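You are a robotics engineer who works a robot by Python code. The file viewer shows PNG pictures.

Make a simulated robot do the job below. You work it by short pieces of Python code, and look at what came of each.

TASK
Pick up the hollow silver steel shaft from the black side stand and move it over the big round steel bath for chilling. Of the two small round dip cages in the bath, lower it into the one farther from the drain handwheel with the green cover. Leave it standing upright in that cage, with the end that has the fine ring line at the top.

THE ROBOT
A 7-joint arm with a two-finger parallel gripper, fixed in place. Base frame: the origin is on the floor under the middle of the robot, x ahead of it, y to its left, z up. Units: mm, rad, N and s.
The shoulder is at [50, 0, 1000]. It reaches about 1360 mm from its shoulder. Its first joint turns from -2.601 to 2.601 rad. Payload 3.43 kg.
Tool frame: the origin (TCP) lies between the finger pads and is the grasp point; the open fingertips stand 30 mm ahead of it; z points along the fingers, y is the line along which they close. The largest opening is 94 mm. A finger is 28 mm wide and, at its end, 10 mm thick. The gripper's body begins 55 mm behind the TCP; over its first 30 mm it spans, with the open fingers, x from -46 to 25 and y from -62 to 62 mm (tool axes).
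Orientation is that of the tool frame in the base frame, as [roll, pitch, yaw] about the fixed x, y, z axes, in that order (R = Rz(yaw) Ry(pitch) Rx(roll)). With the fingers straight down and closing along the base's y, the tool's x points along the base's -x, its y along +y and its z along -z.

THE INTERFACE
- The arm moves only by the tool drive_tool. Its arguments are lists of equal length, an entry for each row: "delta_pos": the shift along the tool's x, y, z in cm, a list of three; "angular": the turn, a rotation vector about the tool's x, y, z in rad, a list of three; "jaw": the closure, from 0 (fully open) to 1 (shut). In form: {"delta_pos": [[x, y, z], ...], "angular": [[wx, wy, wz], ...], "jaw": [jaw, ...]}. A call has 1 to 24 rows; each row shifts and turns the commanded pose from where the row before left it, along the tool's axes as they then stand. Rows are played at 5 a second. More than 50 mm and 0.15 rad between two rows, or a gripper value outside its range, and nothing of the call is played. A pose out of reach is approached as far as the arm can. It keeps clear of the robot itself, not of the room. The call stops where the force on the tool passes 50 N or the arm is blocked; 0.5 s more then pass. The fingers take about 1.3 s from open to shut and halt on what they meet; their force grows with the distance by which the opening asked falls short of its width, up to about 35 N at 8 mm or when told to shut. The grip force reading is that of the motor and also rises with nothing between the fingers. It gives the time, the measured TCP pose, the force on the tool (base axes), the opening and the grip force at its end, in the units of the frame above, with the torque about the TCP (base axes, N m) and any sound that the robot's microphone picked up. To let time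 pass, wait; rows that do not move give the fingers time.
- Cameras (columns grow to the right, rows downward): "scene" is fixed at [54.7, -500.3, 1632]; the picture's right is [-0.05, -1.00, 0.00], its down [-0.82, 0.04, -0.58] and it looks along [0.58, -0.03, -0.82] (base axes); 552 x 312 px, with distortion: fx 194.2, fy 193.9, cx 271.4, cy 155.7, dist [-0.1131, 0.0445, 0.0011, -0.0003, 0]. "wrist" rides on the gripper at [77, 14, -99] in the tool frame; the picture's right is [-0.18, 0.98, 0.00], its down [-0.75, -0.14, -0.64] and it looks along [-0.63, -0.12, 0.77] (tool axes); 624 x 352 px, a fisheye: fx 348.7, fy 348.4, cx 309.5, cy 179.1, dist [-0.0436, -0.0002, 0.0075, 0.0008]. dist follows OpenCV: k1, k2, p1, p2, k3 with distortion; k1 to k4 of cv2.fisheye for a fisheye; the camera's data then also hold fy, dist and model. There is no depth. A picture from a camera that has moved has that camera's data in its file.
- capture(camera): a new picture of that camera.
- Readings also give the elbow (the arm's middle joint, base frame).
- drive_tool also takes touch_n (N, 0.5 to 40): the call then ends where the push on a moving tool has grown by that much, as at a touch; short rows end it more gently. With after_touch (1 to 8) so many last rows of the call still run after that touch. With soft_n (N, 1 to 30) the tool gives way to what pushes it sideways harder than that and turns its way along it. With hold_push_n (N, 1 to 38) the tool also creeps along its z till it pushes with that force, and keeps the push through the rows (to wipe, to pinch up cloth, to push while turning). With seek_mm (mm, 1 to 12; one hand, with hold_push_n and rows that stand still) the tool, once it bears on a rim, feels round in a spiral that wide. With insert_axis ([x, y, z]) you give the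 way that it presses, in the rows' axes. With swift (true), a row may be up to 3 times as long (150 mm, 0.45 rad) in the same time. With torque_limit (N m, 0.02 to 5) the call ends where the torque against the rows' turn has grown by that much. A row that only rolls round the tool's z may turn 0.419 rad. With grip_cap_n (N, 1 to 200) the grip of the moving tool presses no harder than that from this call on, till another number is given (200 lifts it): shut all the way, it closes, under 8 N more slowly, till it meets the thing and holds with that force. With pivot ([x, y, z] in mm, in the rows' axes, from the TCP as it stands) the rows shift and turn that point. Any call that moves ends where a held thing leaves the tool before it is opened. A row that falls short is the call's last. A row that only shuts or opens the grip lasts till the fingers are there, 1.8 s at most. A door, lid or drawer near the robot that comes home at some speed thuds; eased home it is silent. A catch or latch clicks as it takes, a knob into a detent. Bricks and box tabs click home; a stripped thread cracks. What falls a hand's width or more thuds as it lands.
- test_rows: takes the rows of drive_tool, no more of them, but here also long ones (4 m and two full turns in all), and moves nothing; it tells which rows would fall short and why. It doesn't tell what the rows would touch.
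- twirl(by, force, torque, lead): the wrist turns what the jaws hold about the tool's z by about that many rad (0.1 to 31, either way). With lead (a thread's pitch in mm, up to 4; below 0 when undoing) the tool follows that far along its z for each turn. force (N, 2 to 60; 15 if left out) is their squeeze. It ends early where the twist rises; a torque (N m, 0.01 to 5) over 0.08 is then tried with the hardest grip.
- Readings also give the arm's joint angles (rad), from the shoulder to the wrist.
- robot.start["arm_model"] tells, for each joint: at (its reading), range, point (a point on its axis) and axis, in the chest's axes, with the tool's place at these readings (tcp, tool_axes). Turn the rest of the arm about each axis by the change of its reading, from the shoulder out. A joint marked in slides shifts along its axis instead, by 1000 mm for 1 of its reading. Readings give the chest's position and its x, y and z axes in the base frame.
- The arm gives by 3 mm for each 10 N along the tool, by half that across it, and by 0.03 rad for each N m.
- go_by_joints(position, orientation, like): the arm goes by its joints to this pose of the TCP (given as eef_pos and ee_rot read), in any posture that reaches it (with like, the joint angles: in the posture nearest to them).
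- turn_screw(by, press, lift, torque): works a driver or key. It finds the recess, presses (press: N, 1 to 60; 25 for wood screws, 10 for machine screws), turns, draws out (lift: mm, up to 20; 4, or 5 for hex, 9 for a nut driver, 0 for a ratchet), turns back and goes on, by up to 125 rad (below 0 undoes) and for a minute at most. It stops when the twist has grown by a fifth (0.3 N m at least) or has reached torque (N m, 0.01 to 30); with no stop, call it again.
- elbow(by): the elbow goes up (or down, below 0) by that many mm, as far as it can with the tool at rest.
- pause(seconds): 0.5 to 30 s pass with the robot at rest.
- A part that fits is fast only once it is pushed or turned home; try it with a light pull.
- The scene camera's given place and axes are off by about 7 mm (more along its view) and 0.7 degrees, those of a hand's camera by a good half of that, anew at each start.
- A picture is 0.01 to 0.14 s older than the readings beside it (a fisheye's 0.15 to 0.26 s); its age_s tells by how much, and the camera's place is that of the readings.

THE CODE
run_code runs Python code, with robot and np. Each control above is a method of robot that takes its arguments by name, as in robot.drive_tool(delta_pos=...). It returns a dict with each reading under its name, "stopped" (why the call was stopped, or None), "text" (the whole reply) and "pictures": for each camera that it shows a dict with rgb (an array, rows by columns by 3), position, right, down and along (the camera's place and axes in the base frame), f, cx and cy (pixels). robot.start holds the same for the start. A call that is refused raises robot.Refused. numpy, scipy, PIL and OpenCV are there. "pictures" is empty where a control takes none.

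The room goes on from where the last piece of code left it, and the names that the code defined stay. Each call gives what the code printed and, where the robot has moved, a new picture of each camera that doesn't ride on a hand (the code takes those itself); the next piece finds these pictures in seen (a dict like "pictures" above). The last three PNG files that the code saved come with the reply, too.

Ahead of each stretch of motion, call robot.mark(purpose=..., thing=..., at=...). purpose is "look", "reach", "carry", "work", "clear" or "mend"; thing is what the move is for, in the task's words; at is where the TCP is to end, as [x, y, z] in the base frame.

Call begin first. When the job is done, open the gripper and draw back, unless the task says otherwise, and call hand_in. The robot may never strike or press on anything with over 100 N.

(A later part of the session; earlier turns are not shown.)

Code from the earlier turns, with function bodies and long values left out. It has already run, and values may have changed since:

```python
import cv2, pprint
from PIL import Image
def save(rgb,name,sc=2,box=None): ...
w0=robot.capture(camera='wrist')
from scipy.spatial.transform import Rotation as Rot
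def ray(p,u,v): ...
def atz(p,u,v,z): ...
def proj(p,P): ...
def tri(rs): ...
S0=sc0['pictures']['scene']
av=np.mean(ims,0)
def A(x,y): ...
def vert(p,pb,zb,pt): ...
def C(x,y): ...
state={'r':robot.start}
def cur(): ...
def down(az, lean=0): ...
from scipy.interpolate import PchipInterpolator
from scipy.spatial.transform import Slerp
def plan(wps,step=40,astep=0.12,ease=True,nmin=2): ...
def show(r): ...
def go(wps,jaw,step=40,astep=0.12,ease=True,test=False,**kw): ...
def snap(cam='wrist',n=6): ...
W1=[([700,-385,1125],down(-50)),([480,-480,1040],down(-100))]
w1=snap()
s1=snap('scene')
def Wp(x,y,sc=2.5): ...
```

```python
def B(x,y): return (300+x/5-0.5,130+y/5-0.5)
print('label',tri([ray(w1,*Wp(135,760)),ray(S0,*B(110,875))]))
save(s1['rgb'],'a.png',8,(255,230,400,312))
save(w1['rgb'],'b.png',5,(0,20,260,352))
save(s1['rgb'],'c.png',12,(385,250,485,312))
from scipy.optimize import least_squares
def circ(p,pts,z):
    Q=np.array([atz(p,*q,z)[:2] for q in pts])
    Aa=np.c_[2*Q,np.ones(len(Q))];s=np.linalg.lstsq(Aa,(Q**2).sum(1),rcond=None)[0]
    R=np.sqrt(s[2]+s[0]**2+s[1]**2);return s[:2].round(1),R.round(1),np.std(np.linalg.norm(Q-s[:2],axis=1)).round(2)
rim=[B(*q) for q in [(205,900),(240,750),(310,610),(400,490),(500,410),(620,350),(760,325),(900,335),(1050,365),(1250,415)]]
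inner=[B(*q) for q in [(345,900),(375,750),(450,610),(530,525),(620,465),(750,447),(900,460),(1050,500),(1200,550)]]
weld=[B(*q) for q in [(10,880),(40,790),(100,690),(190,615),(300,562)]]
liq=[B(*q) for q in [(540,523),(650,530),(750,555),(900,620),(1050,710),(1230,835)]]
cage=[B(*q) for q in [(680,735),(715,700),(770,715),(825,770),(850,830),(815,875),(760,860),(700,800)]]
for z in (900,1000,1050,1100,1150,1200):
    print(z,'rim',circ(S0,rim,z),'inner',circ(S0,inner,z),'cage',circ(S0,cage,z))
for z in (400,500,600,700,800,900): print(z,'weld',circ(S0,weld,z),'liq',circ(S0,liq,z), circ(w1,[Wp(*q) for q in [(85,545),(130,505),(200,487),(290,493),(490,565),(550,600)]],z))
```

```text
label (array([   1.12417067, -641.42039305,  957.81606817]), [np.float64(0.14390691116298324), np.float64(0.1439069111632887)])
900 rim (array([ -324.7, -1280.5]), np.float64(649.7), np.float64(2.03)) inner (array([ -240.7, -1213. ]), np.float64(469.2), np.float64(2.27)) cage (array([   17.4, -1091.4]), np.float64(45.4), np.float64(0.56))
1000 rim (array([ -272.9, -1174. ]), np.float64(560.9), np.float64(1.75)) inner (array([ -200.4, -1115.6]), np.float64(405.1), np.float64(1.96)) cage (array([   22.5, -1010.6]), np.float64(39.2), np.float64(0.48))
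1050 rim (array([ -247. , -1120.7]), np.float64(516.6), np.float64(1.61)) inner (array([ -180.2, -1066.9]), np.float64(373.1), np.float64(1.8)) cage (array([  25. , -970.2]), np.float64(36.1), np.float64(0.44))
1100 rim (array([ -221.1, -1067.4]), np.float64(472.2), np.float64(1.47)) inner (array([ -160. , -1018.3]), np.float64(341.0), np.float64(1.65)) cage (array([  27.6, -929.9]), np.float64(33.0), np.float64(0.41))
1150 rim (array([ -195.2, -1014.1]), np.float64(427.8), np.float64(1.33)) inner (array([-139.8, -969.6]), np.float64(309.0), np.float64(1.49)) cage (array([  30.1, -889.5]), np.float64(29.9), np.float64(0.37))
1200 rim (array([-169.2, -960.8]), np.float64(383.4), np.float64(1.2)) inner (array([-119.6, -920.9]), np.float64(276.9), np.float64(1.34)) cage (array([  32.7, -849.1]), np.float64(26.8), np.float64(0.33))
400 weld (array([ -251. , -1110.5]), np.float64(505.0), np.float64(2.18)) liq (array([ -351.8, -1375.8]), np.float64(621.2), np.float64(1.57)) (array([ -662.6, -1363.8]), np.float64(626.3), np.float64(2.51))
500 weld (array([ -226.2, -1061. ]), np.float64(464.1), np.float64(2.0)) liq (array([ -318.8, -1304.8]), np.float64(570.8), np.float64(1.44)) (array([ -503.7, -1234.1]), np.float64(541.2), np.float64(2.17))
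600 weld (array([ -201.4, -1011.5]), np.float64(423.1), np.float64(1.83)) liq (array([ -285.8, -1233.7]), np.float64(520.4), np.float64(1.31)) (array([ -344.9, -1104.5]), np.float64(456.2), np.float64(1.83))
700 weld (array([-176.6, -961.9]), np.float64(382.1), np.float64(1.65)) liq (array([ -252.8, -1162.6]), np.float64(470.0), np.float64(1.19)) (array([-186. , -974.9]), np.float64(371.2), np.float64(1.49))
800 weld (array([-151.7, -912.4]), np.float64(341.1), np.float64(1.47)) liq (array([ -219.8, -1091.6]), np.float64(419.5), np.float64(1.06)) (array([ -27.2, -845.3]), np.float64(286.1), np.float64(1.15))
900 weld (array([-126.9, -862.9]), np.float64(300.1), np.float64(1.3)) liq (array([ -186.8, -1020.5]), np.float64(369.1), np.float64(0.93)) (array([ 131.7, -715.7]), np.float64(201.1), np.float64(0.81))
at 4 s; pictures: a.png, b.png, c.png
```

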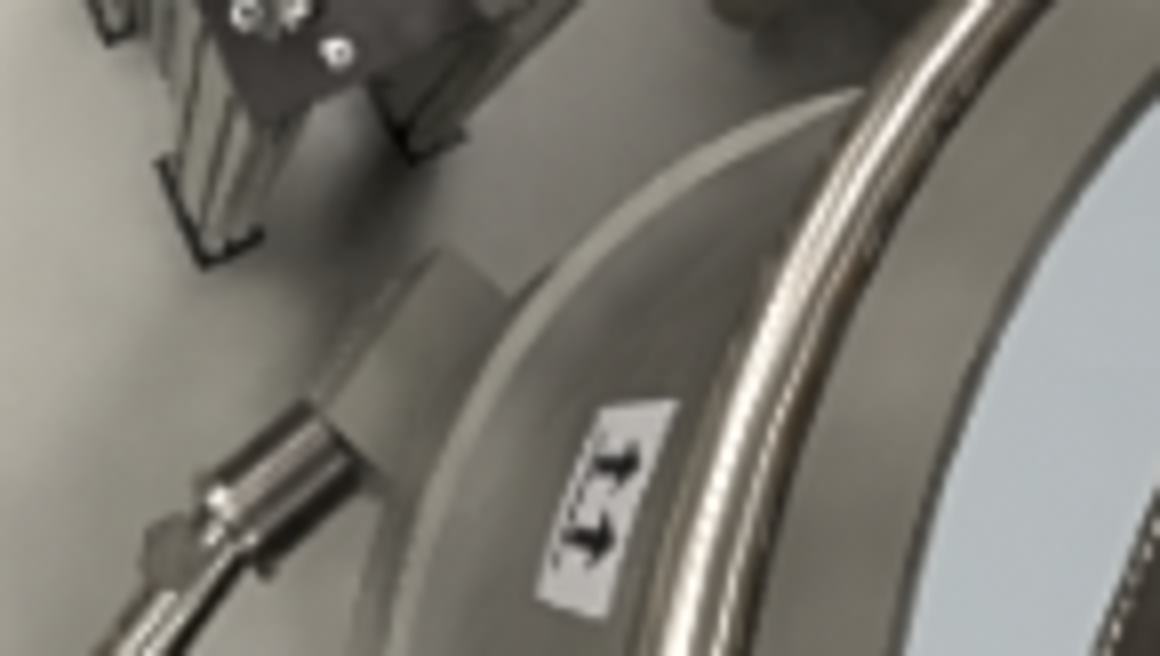

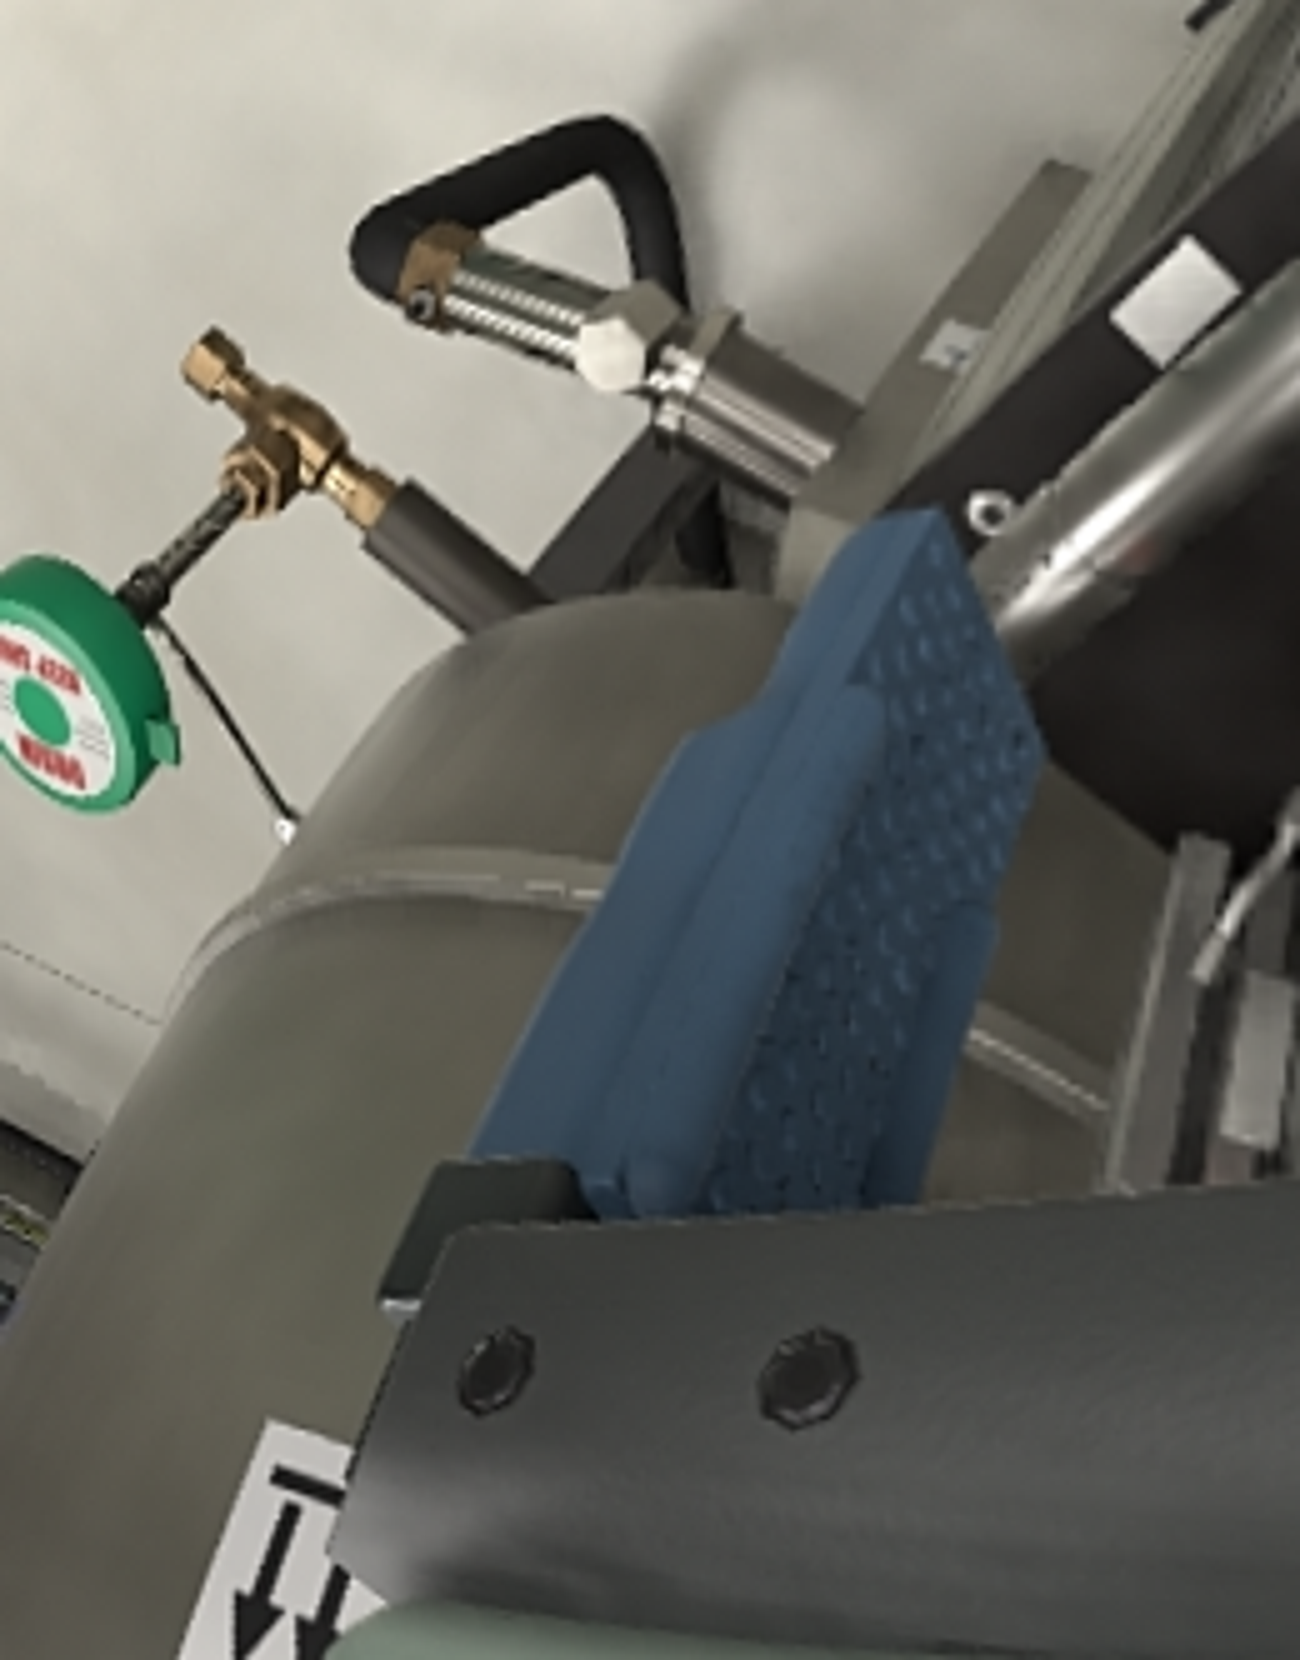

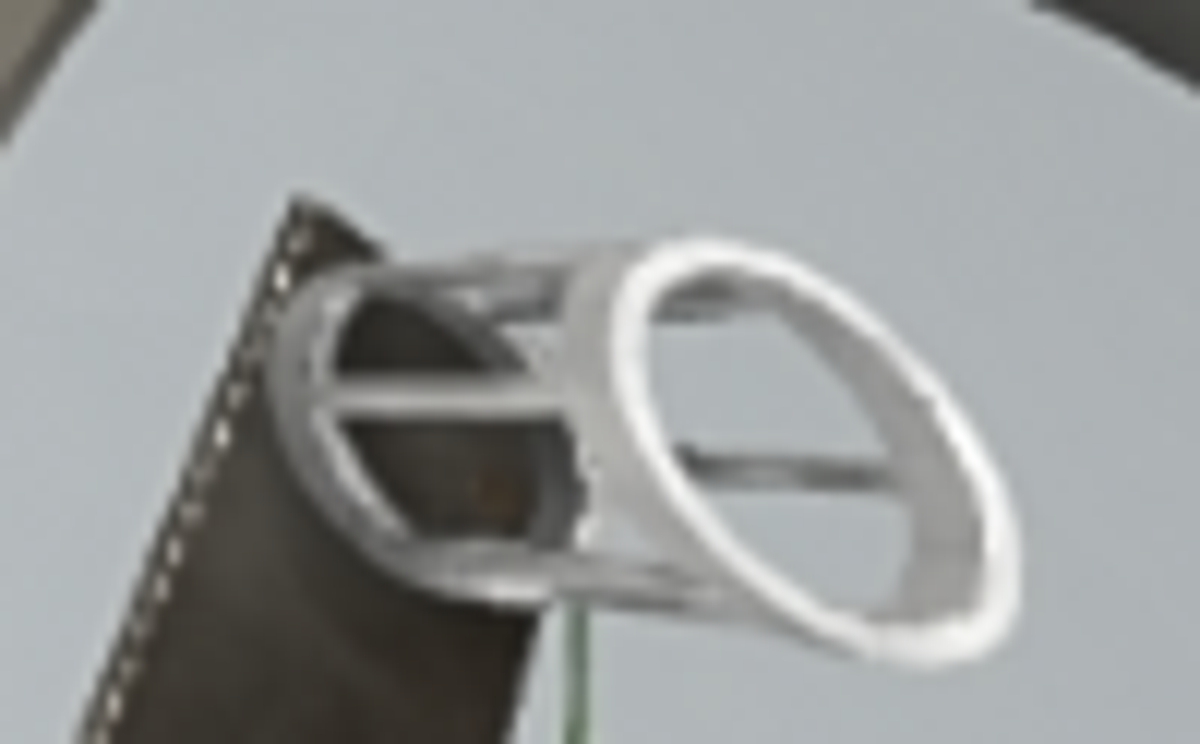

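```python
def over(p,curves,name,sc=4,box=None,pts=()):
    box=box or (0,0,p['rgb'].shape[1],p['rgb'].shape[0])
    im=Image.fromarray(np.asarray(p['rgb']).astype(np.uint8)).crop(box)
    im=np.array(im.resize((int(im.width*sc),int(im.height*sc)),Image.BICUBIC))
    cols=[(255,0,0),(0,255,0),(0,200,255),(255,255,0),(255,0,255)]
    for i,c in enumerate(curves):
        q=(proj(p,c)+0.5-np.array(box[:2]))*sc
        q=np.clip(q,-1e4,1e4)
        cv2.polylines(im,[q.round().astype(np.int32)],False,cols[i%5],1,cv2.LINE_AA)
    for P in pts:
        q=(proj(p,P)[0]+0.5-np.array(box[:2]))*sc
        cv2.circle(im,tuple(int(a) for a in q.round()),3,(255,0,0),-1)
    Image.fromarray(im).save(name)
def ring(c,r,ax=(0,0,1),n=60):
    ax=np.array(ax,float);ax/=np.linalg.norm(ax);u=np.cross(ax,[1,0.1,0.2]);u/=np.linalg.norm(u);v=np.cross(ax,u)
    t=np.linspace(0,2*np.pi,n)[:,None];return np.array(c)+r*(np.cos(t)*u+np.sin(t)*v)
def Wa(x,y): return (170+x/8-0.5,10+y/8-0.5)
for z in (735,745,755):
    e=[atz(w1,*Wa(*q),z) for q in [(995,268),(1143,460),(325,858),(455,1025),(195,975),(285,1175)]]
    print(z,((e[0]+e[1])/2).round(),((e[2]+e[3])/2).round(),np.linalg.norm(e[0]-e[1]))
    print('  scene',atz(S0,255+268/14-.5,175+262/14-.5,z).round(),atz(S0,255+512/14-.5,175+812/14-.5,z).round())
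p,R=cur()
wr=p-R.apply([0,0,200])
los=wr-S0['position']
over(s1,[ring(wr,50,los),ring(wr,70,los),np.array([[50,0,1000],wr,p])],'a.png',9,(190,85,300,195))
fing=[p+R.apply([[-14,y,-30],[-14,y,30],[14,y,30],[14,y,-30]]) for y in (-47,47)]
over(w1,fing+[ring([-178,-966,700],378),ring([-178,-966,958],372)],'b.png',2.5)
p0=np.array(robot.start['eef_pos']);wr0=p0+[0,0,200];los=wr0-S0['position']
over(dict(S0,rgb=av),[ring(wr0,50,los),ring(wr0,70,los)],'c.png',10,(160,0,250,100))
```

```text
735 [ 452. -539.  735.] [ 306. -592.  735.] 38.65983415202517
  scene [ 457. -533.  735.] [ 261. -599.  735.]
745 [ 453. -536.  745.] [ 311. -587.  745.] 37.69694911710536
  scene [ 453. -532.  745.] [ 259. -598.  745.]
755 [ 454. -533.  755.] [ 316. -583.  755.] 36.734064082185654
  scene [ 448. -532.  755.] [ 257. -597.  755.]
at 4 s; pictures: a.png, b.png, c.png
```

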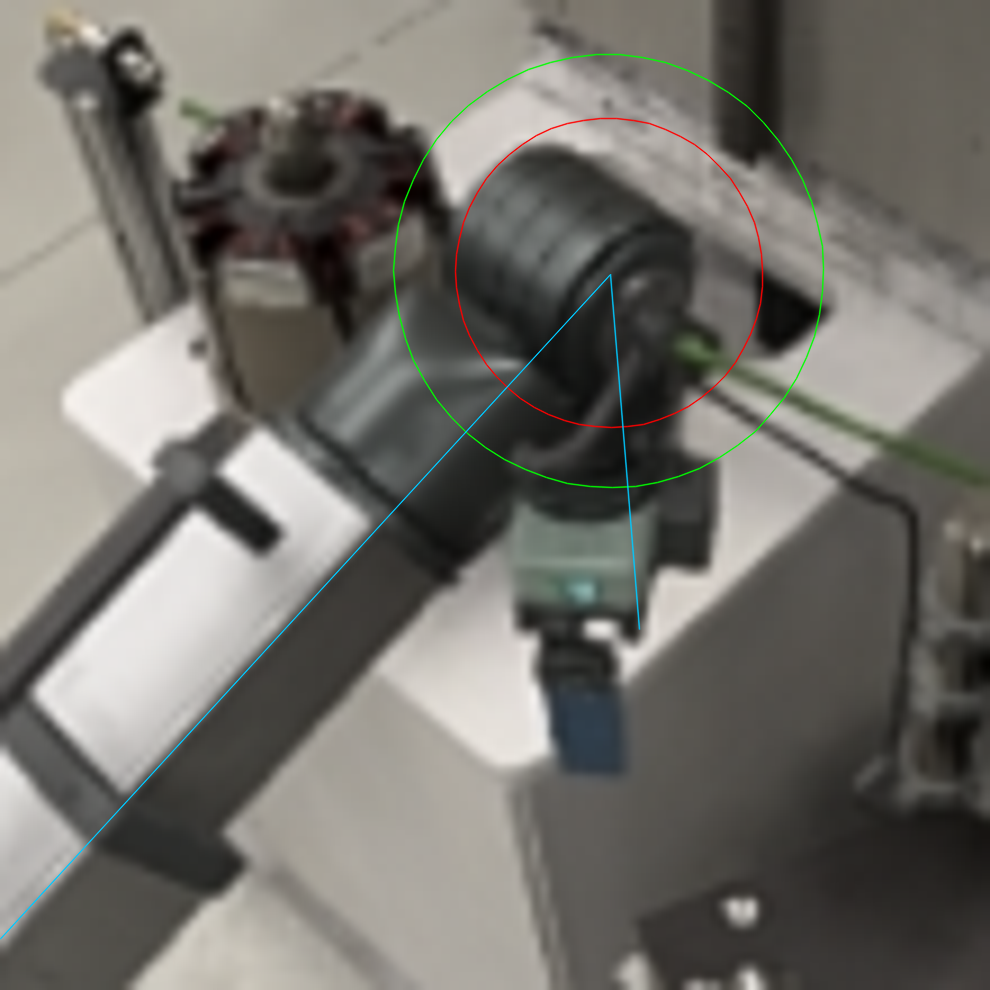

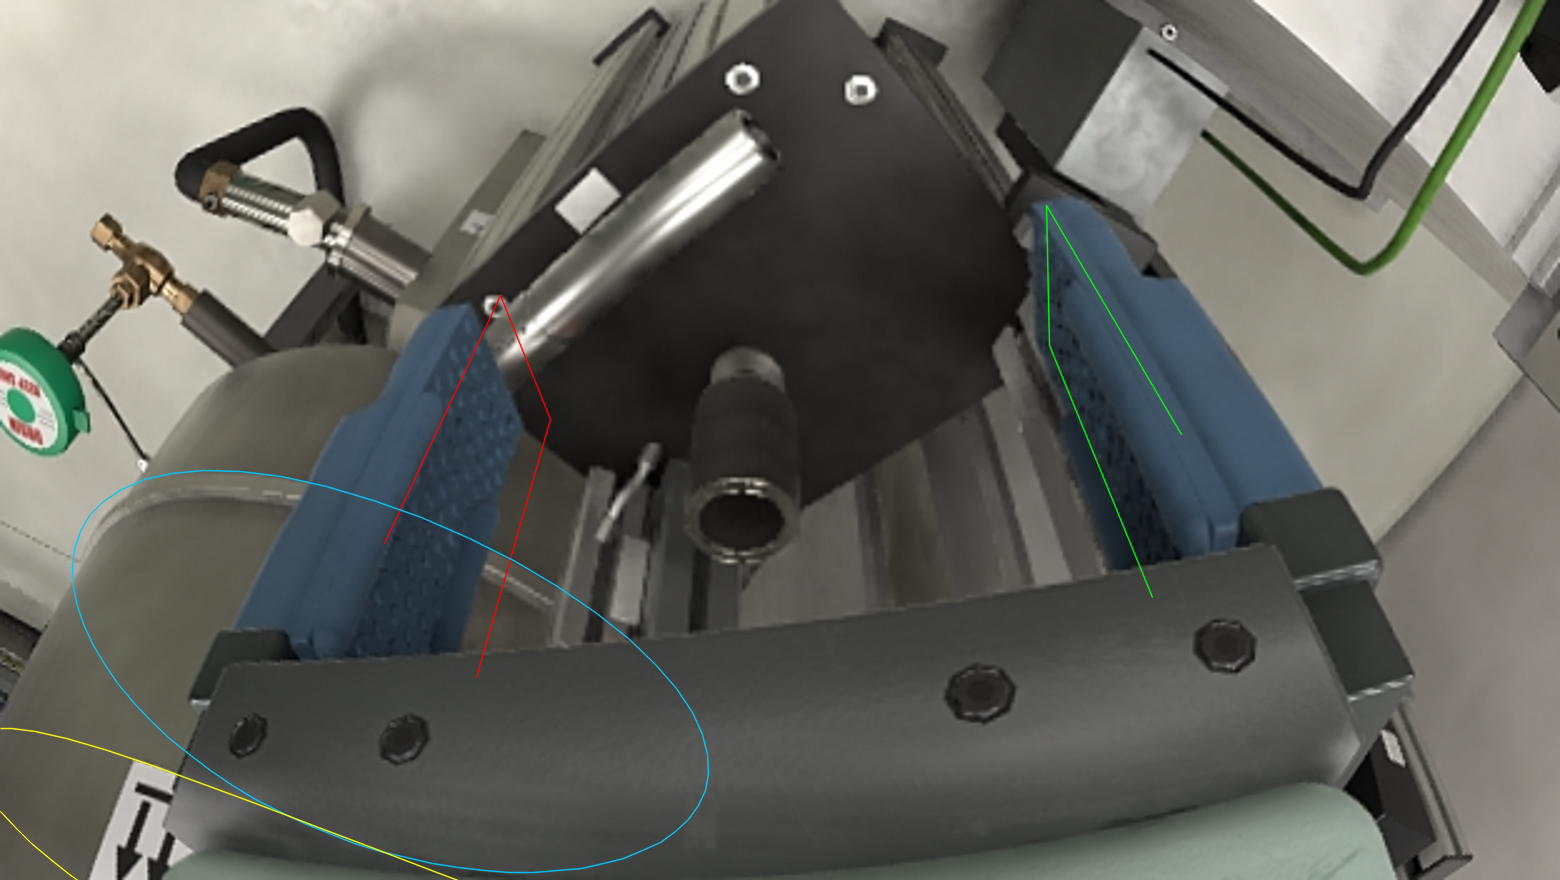

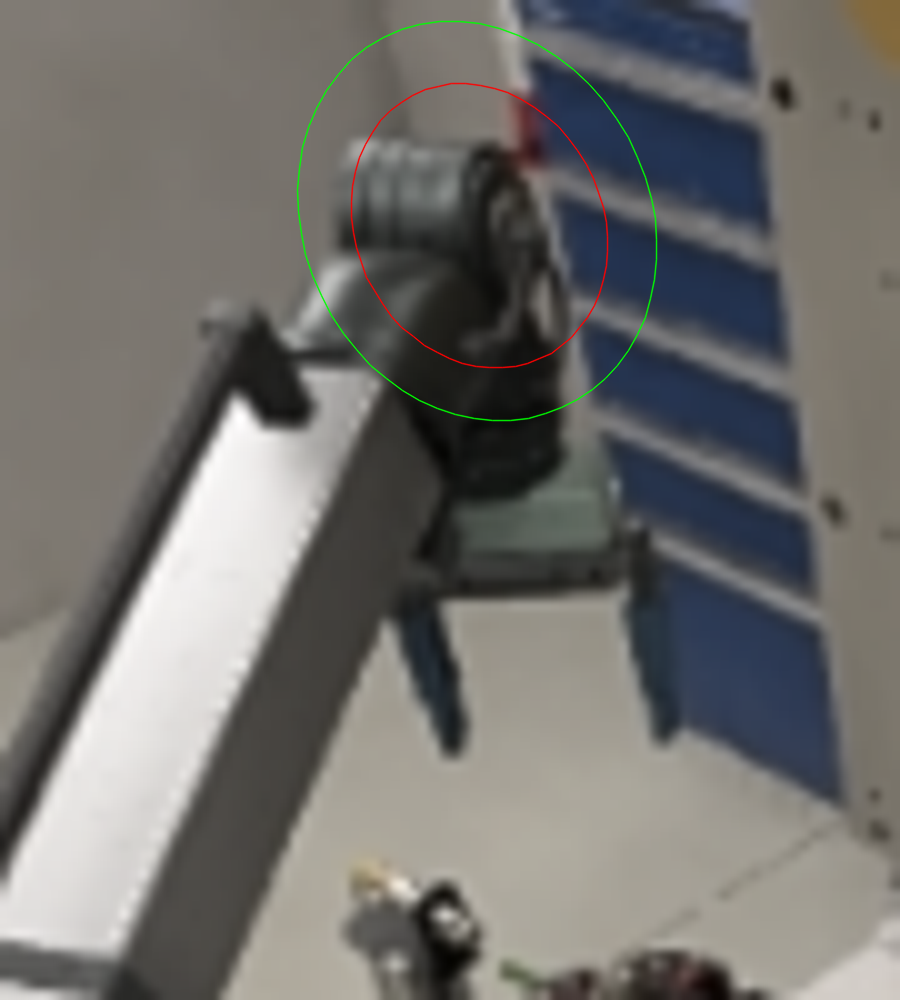

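```python
views={'w0':(w0['pictures']['wrist'],robot.start),'w1':(w1,state['r'])}
r1=state['r']
robot.mark(purpose='reach',thing='hollow silver steel shaft',at=[303,-590,758])
go([([268,-602,865],down(20,6))],0,step=35,astep=0.135)
w2=snap(); s2=snap('scene'); r2=state['r']
save(w2['rgb'],'w.png',2.5)
save(s2['rgb'],'s.png',8,(230,150,380,280))
```

```text
{'stopped': None, 'time': 7.8, 'eef_pos': [266.7, -601.6, 863.8], 'ee_rot': [3.135, 0.106, -2.787], 'contact_force': [-0.8, -0.7, -0.3], 'moment': [0.01, 0.01, -0.02], 'opening': 93.7, 'grasp_force': 0.0, 'joint angles': [1.257, 1.669, 0.072, 0.072, 0.106, -1.679, -1.6]}
joints allow a turn about the tool's z of: [4.538, -1.396]
at 8 s; pictures: scene, w.png, s.png
```

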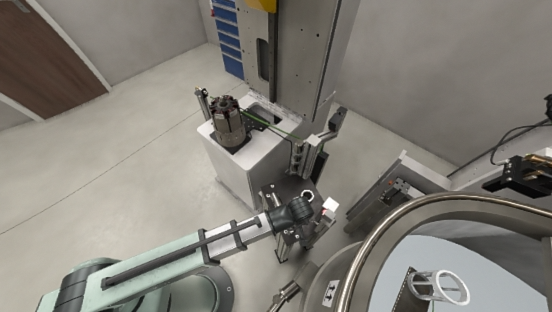

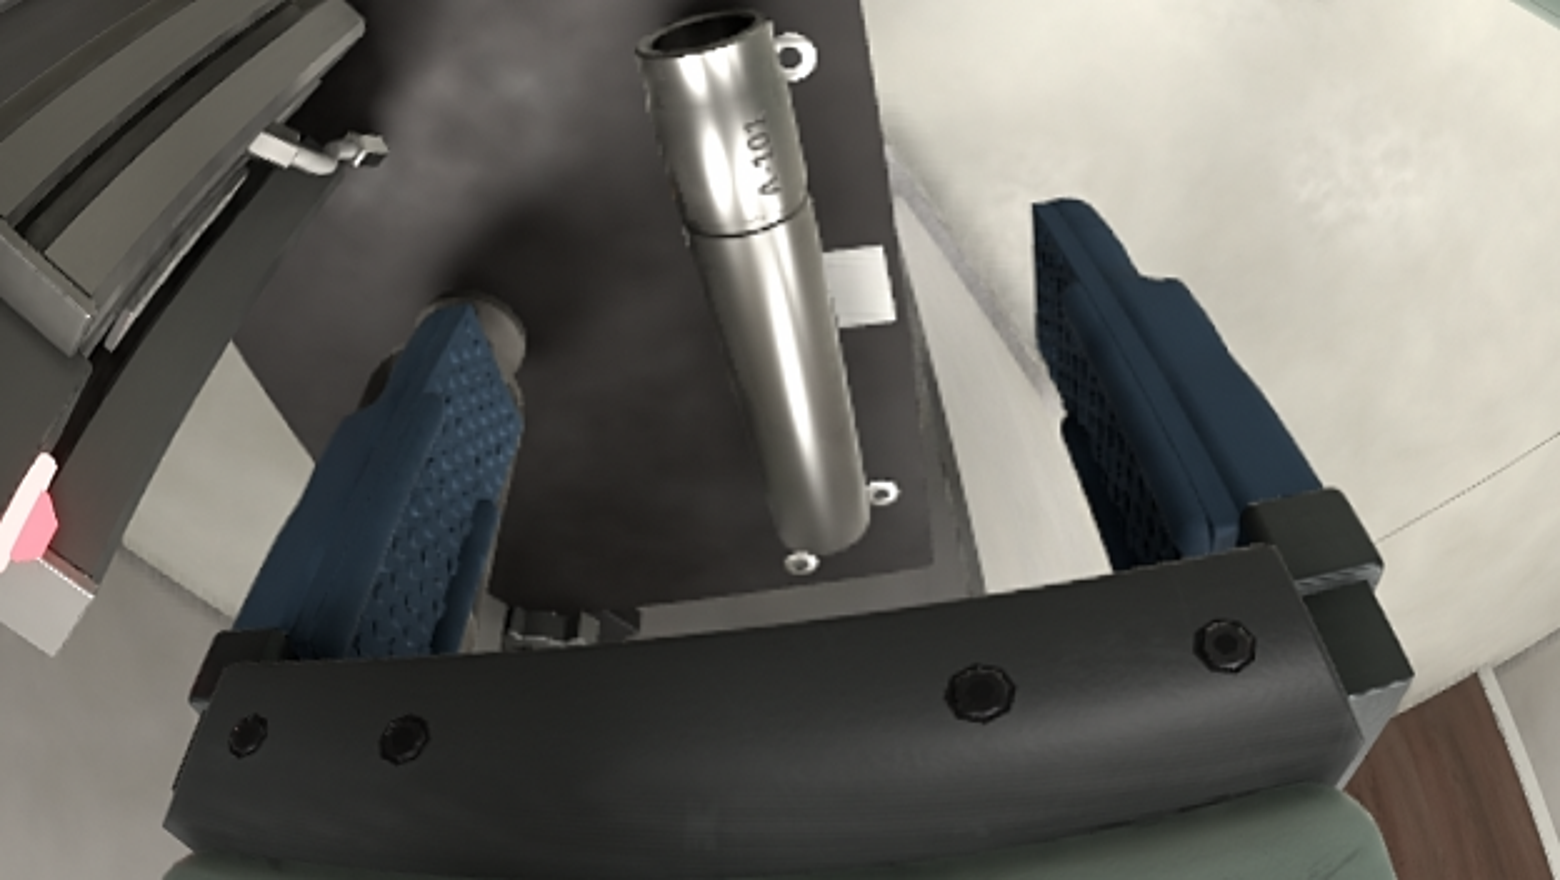

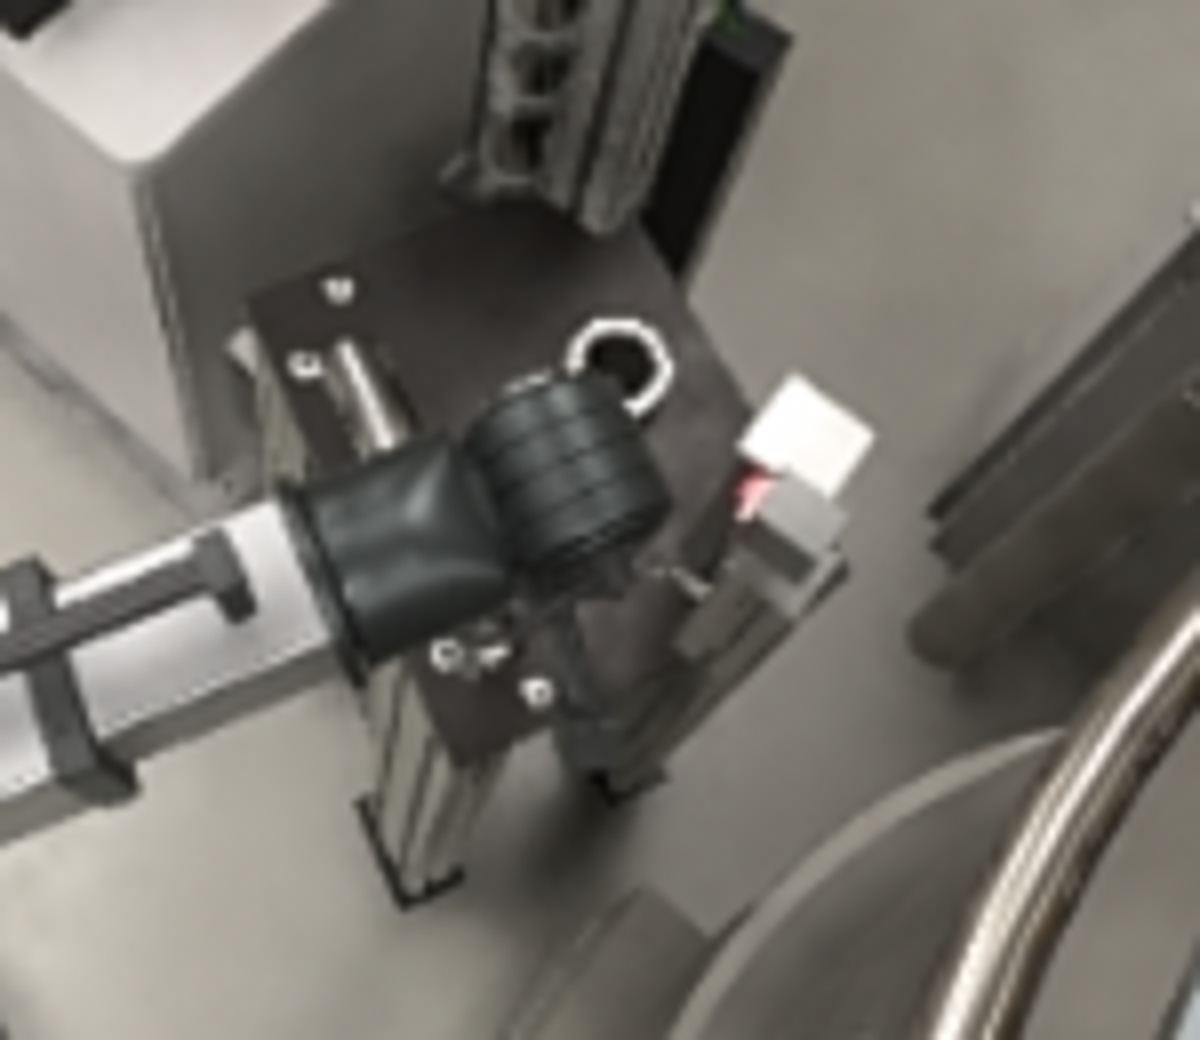

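```python
def gam(a,g=0.6): return 255*(np.asarray(a,float)/255)**g
save(gam(w2['rgb']),'a.png',8,(235,0,385,140))
save(gam(w2['rgb']),'b.png',8,(260,120,410,260))
save(gam(w2['rgb']),'c.png',5,(160,60,460,220))
```

```text
at 8 s; pictures: a.png, b.png, c.png
```

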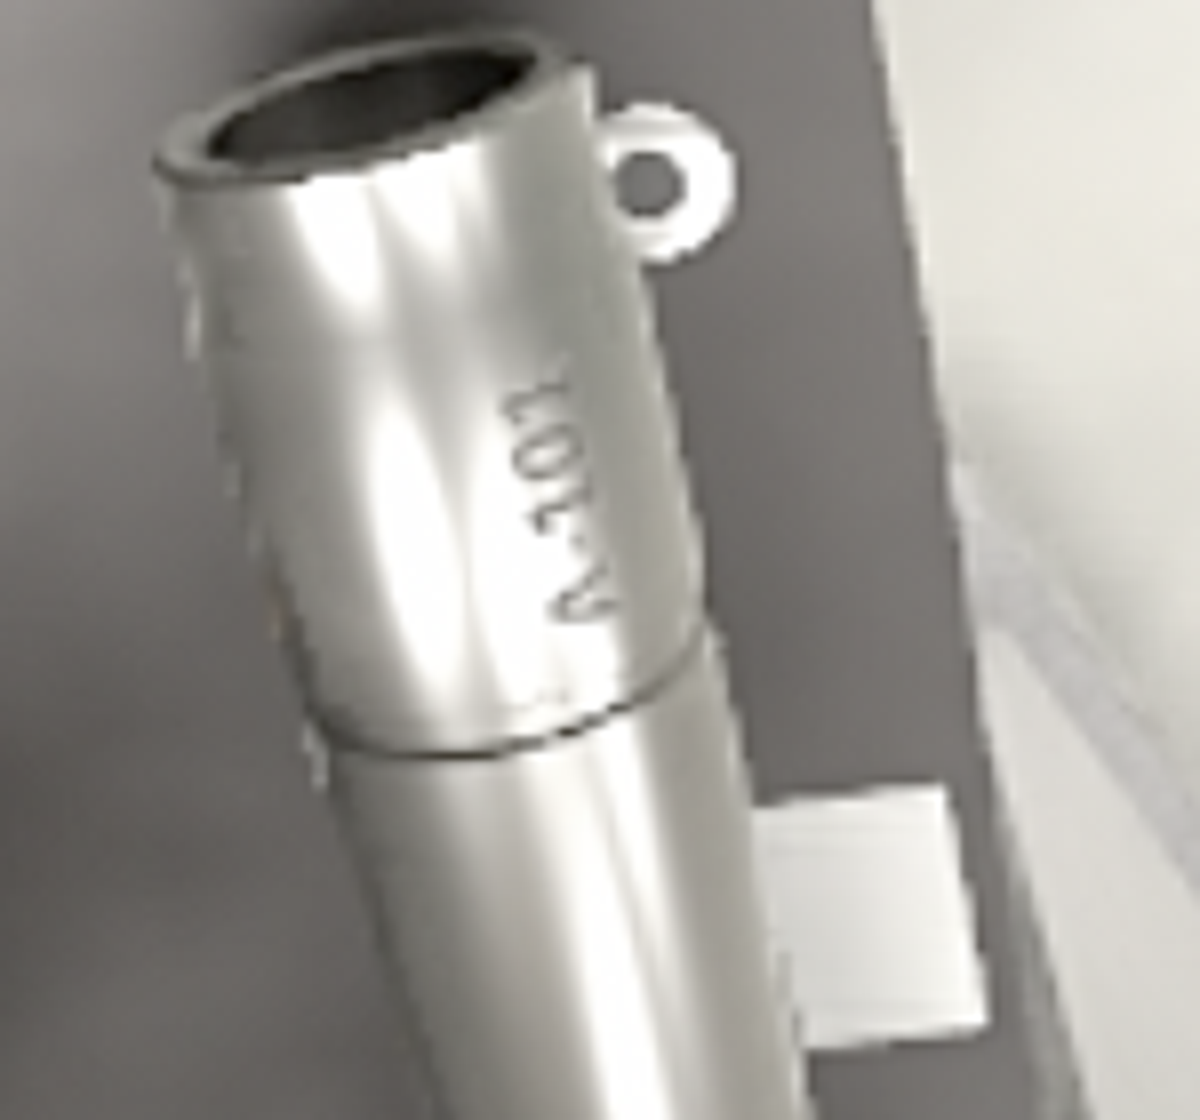

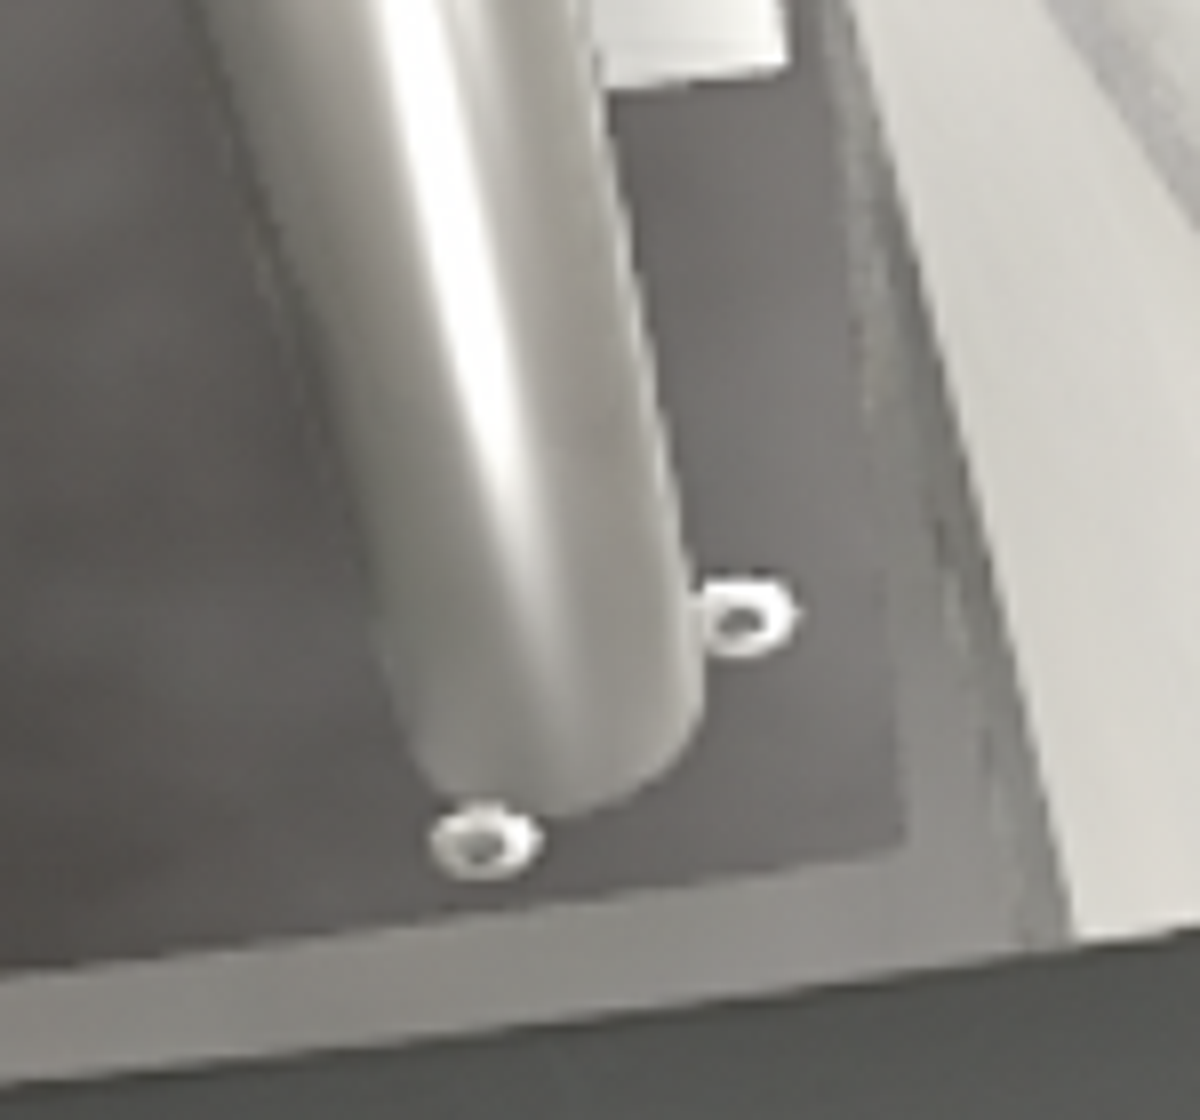

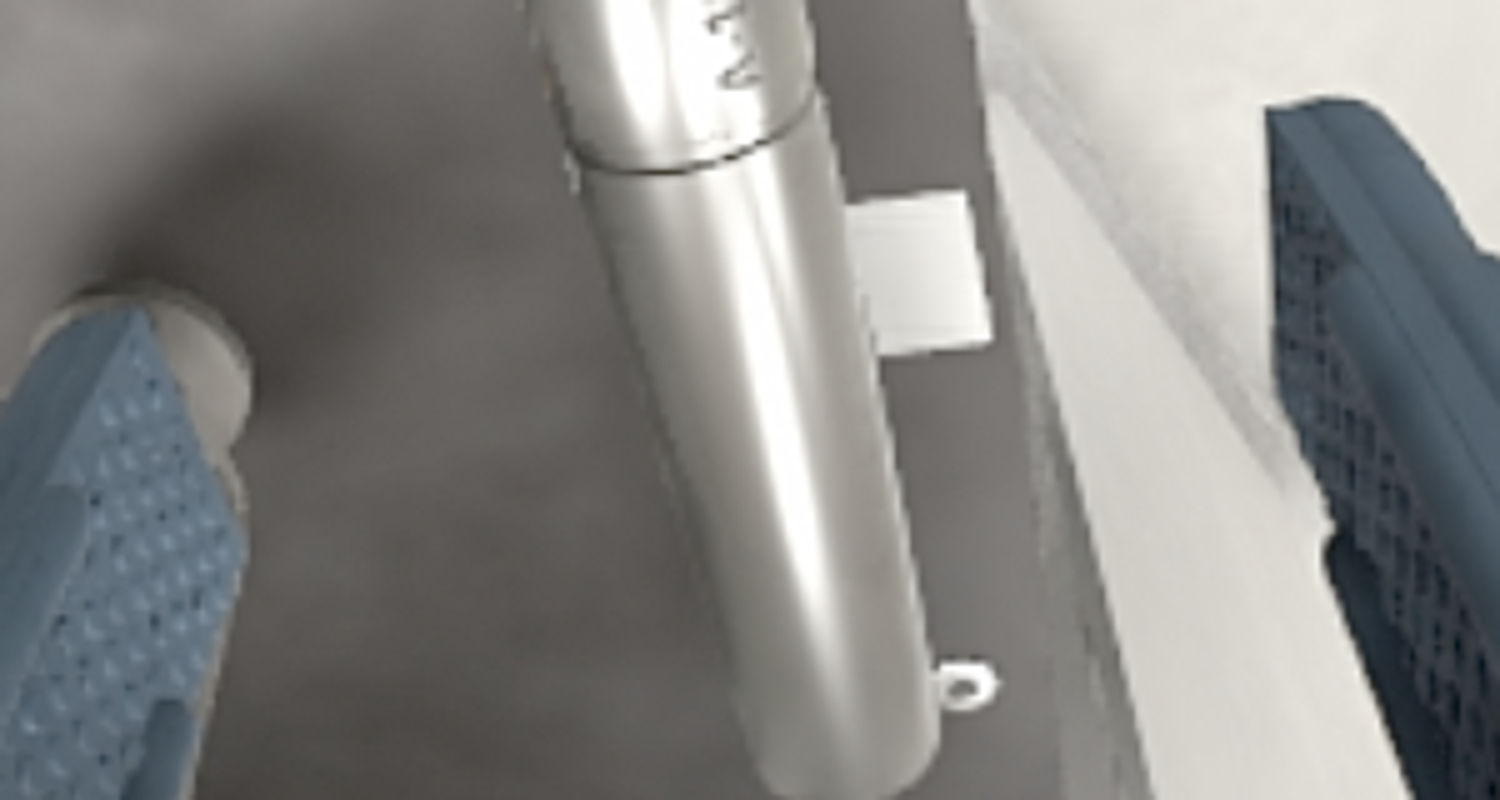

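```python
def Z(ox,oy,sc): return lambda x,y:(ox+x/sc-0.5,oy+y/sc-0.5)
a2=Z(235,0,8);b2=Z(260,120,8);c2=Z(160,60,5)
def adj(p,d):
    M=np.stack([p['right'],p['down'],p['along']],1)
    q=dict(p);q['position']=np.array(p['position'])+M@d[:3]
    M2=M@Rot.from_rotvec(d[3:6]).as_matrix()
    q['right'],q['down'],q['along']=M2.T;return q
def pose(r): return np.array(r['eef_pos'],float),Rot.from_euler('xyz',r['ee_rot'])
def T(r,v): p,R=pose(r);return p+R.apply(v)
V={'w1':w1,'w2':w2,'s':S0}
obs={'b1':{'w1':Wa(1018,173),'w2':b2(738,622),'s':A(252,410)},
'b2':{'w1':Wa(1398,208),'w2':b2(482,846),'s':A(291,323)},
'b3':{'w1':Wa(228,903),'w2':a2(648,184),'s':A(412,735)},
'k1':{'w1':Wa(415,588),'w2':a2(945,785)},
'k2':{'w1':Wa(543,455),'w2':a2(990,1024)},
'sl':{'w1':Wp(742,520),'s':A(607,412)},
'pc':{'w2':b2(908,845),'s':A(188,338)},
'lab':{'w1':Wp(135,760),'s':B(110,875)}}
known=[(T(robot.start,[0,0,-200]),Z(160,0,10)(432,205),1),(T(r1,[0,0,-200]),Z(190,85,9)(572,255),1),(T(r2,[0,0,-200]),Z(230,150,8)(563,468),1),
(T(robot.start,[0,52,30]),Z(160,0,10)(455,750),.7),(T(robot.start,[0,-52,30]),Z(160,0,10)(667,737),.7),(T(r1,[0,-55,30]),Z(190,85,9)(592,773),.7)]
def bundle():
    names=list(obs)
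    X0=np.concatenate([np.zeros(15)]+[tri([ray(V[v],*q) for v,q in obs[n].items()])[0] for n in names])
    def res(x):
        dw,ds,fp=x[:6],x[6:12],x[12:15]
        Vv={k:adj(v,ds if k=='s' else dw) for k,v in V.items()}
        r=[dw[:3]/2.5,dw[3:]/0.005,ds[:3]/np.array([5,5,8]),ds[3:]/0.009,fp/np.array([2,1,1.5])]
        for i,n in enumerate(names):
            for v,q in obs[n].items(): r.append((proj(Vv[v],x[15+3*i:18+3*i])[0]-q)/(0.4 if v=='s' else 0.7))
        for P,q,sg in known: r.append((proj(Vv['s'],P)[0]-q)/sg)
        for sx,sy,q in [(1,-1,c2(142,305)),(-1,-1,c2(248,540)),(1,1,c2(1266,107)),(-1,1,c2(1275,385))]:
            r.append((proj(Vv['w2'],T(r2,[sx*(14+fp[0]),sy*(46.85+fp[1]),30+fp[2]]))[0]-q)/1.0)
        return np.concatenate(r)
    o=least_squares(res,X0,x_scale='jac')
    print('cost',o.cost,'dw',o.x[:6].round(4),'ds',o.x[6:12].round(4),o.x[12:15].round(1)); print(o.fun.round(1))
    P={n:o.x[15+3*i:18+3*i] for i,n in enumerate(names)}
    for n in P: print(n,P[n].round(1))
    return o.x[:6],o.x[6:12],P
np.set_printoptions(suppress=True,linewidth=160)
dw,ds,PP=bundle()
w1a,w2a,Sa=adj(w1,dw),adj(w2,dw),adj(S0,ds)
# shaft fit
sil=[(w2a,a2(*q)) for q in [(183,340),(228,490),(315,785),(400,1020),(598,90),(660,350),(738,720),(795,1010)]]+[(w2a,b2(*q)) for q in [(650,350),(690,580),(290,350),(375,640)]]+[(w1a,Wa(*q)) for q in [(900,340),(750,460),(450,722),(360,810),(1050,540),(800,735),(450,1030)]]
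end0=[(w2a,a2(*q)) for q in [(152,160),(250,90),(400,42),(520,30),(575,65),(450,135),(300,180),(200,185)]]
end1=[(w2a,b2(*q)) for q in [(425,775),(560,818),(640,790),(695,735)]]+[(w1a,Wa(*q)) for q in [(1000,268),(1020,335),(1075,410),(1140,455),(1090,345)]]
rl=[(w2a,a2(*q)) for q in [(340,745),(450,757),(560,735),(660,685)]]
def sres(x):
    c=x[:3];ax=np.array([np.cos(x[3]),np.sin(x[3]),0]);R,L,sr=x[4:7];r=[]
    for p,q in sil:
        o,d=ray(p,*q);n=np.cross(d,ax);n/=np.linalg.norm(n);r.append(abs((c-o)@n)-R)
    for lst,s_,RR in ((end0,0,R-0.5),(end1,L,R-0.3),(rl,sr,R)):
        Q=ring(c+ax*s_,RR,ax,720)
        for p,q in lst:
            o,d=ray(p,*q);r.append(np.linalg.norm(np.cross(Q-o,d),axis=1).min())
    return np.array(r)
o=least_squares(sres,[259,-606,745,0.35,19,207,55]);print(o.x.round(2),np.degrees(o.x[3]),o.fun.round(1))
SH=o.x;ax=np.array([np.cos(SH[3]),np.sin(SH[3]),0]);c0=SH[:3]
lat=np.cross([0,0,1],ax)
for n in PP: print(n,((PP[n]-c0)@ax).round(1),((PP[n]-c0)@lat).round(1),PP[n][2].round(1))
over(w2a,[ring(c0+ax*s_,SH[4],ax) for s_ in (0,SH[6],SH[5])],'a.png',4,(200,0,420,260))
```

```text
cost 19.056413751925387 dw [ 2.7371  0.8409  1.5608 -0.0021 -0.0032  0.0006] ds [ 5.1129  3.3415 -5.8616 -0.0026  0.0109  0.0086] [-0.3  1.5 -0.7]
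[ 1.1  0.3  0.6 -0.4 -0.6  0.1  1.   0.7 -0.7 -0.3  1.2  1.  -0.2  1.5 -0.5 -0.5 -0.7 -0.5  0.3  0.6  0.2 -0.9 -1.  -1.   0.5  0.4 -0.   1.4  0.9  1.  -0.4
  0.7 -0.5  0.2  0.2  0.2 -0.1 -0.  -0.  -0.   0.   0.   0.  -0.1  0.1 -0.6  0.3 -1.3  1.1  0.3  0.2 -0.3  0.2  0.7  2.2  0.1  1.   0.8  0.3 -0.1 -1.8 -0.5
 -1.6  0.  -1.1  0.5 -0.6 -0.   0.3 -0.1  0.5 -0.1 -0.1]
b1 [ 452.5 -516.6  706.5]
b2 [ 506.1 -542.2  707.4]
b3 [ 267.1 -589.4  705.8]
k1 [ 329.6 -546.6  704.7]
k2 [ 360.8 -533.4  703.7]
sl [ 386.3 -689.7  829.2]
pc [ 497.9 -477.8  707.5]
lab [  -9.7 -648.9  954.6]
[ 248.94 -616.01  747.      0.36   18.4   220.16   67.49] 20.829416832579472 [ 0.6  0.6  0.9 -0.1 -1.6 -1.2 -1.  -1.  -1.2 -1.4 -0.2  0.4  0.8  2.1  4.   4.   0.1 -1.5 -3.2  0.6  1.1  0.9  0.8  1.6  1.   0.3  0.3  8.9  7.1  5.1  3.9
  0.1  0.5  0.4  0.1  0.7  5.   2.   3.5  1.1]
b1 225.6 20.5 706.5
b2 266.6 -22.5 707.4
b3 26.4 18.4 705.8
k1 100.1 36.2 704.7
k2 133.9 37.4 703.7
sl 102.2 -117.7 829.2
pc 281.8 40.7 707.5
lab -253.5 61.2 954.6
at 8 s; pictures: a.png
```

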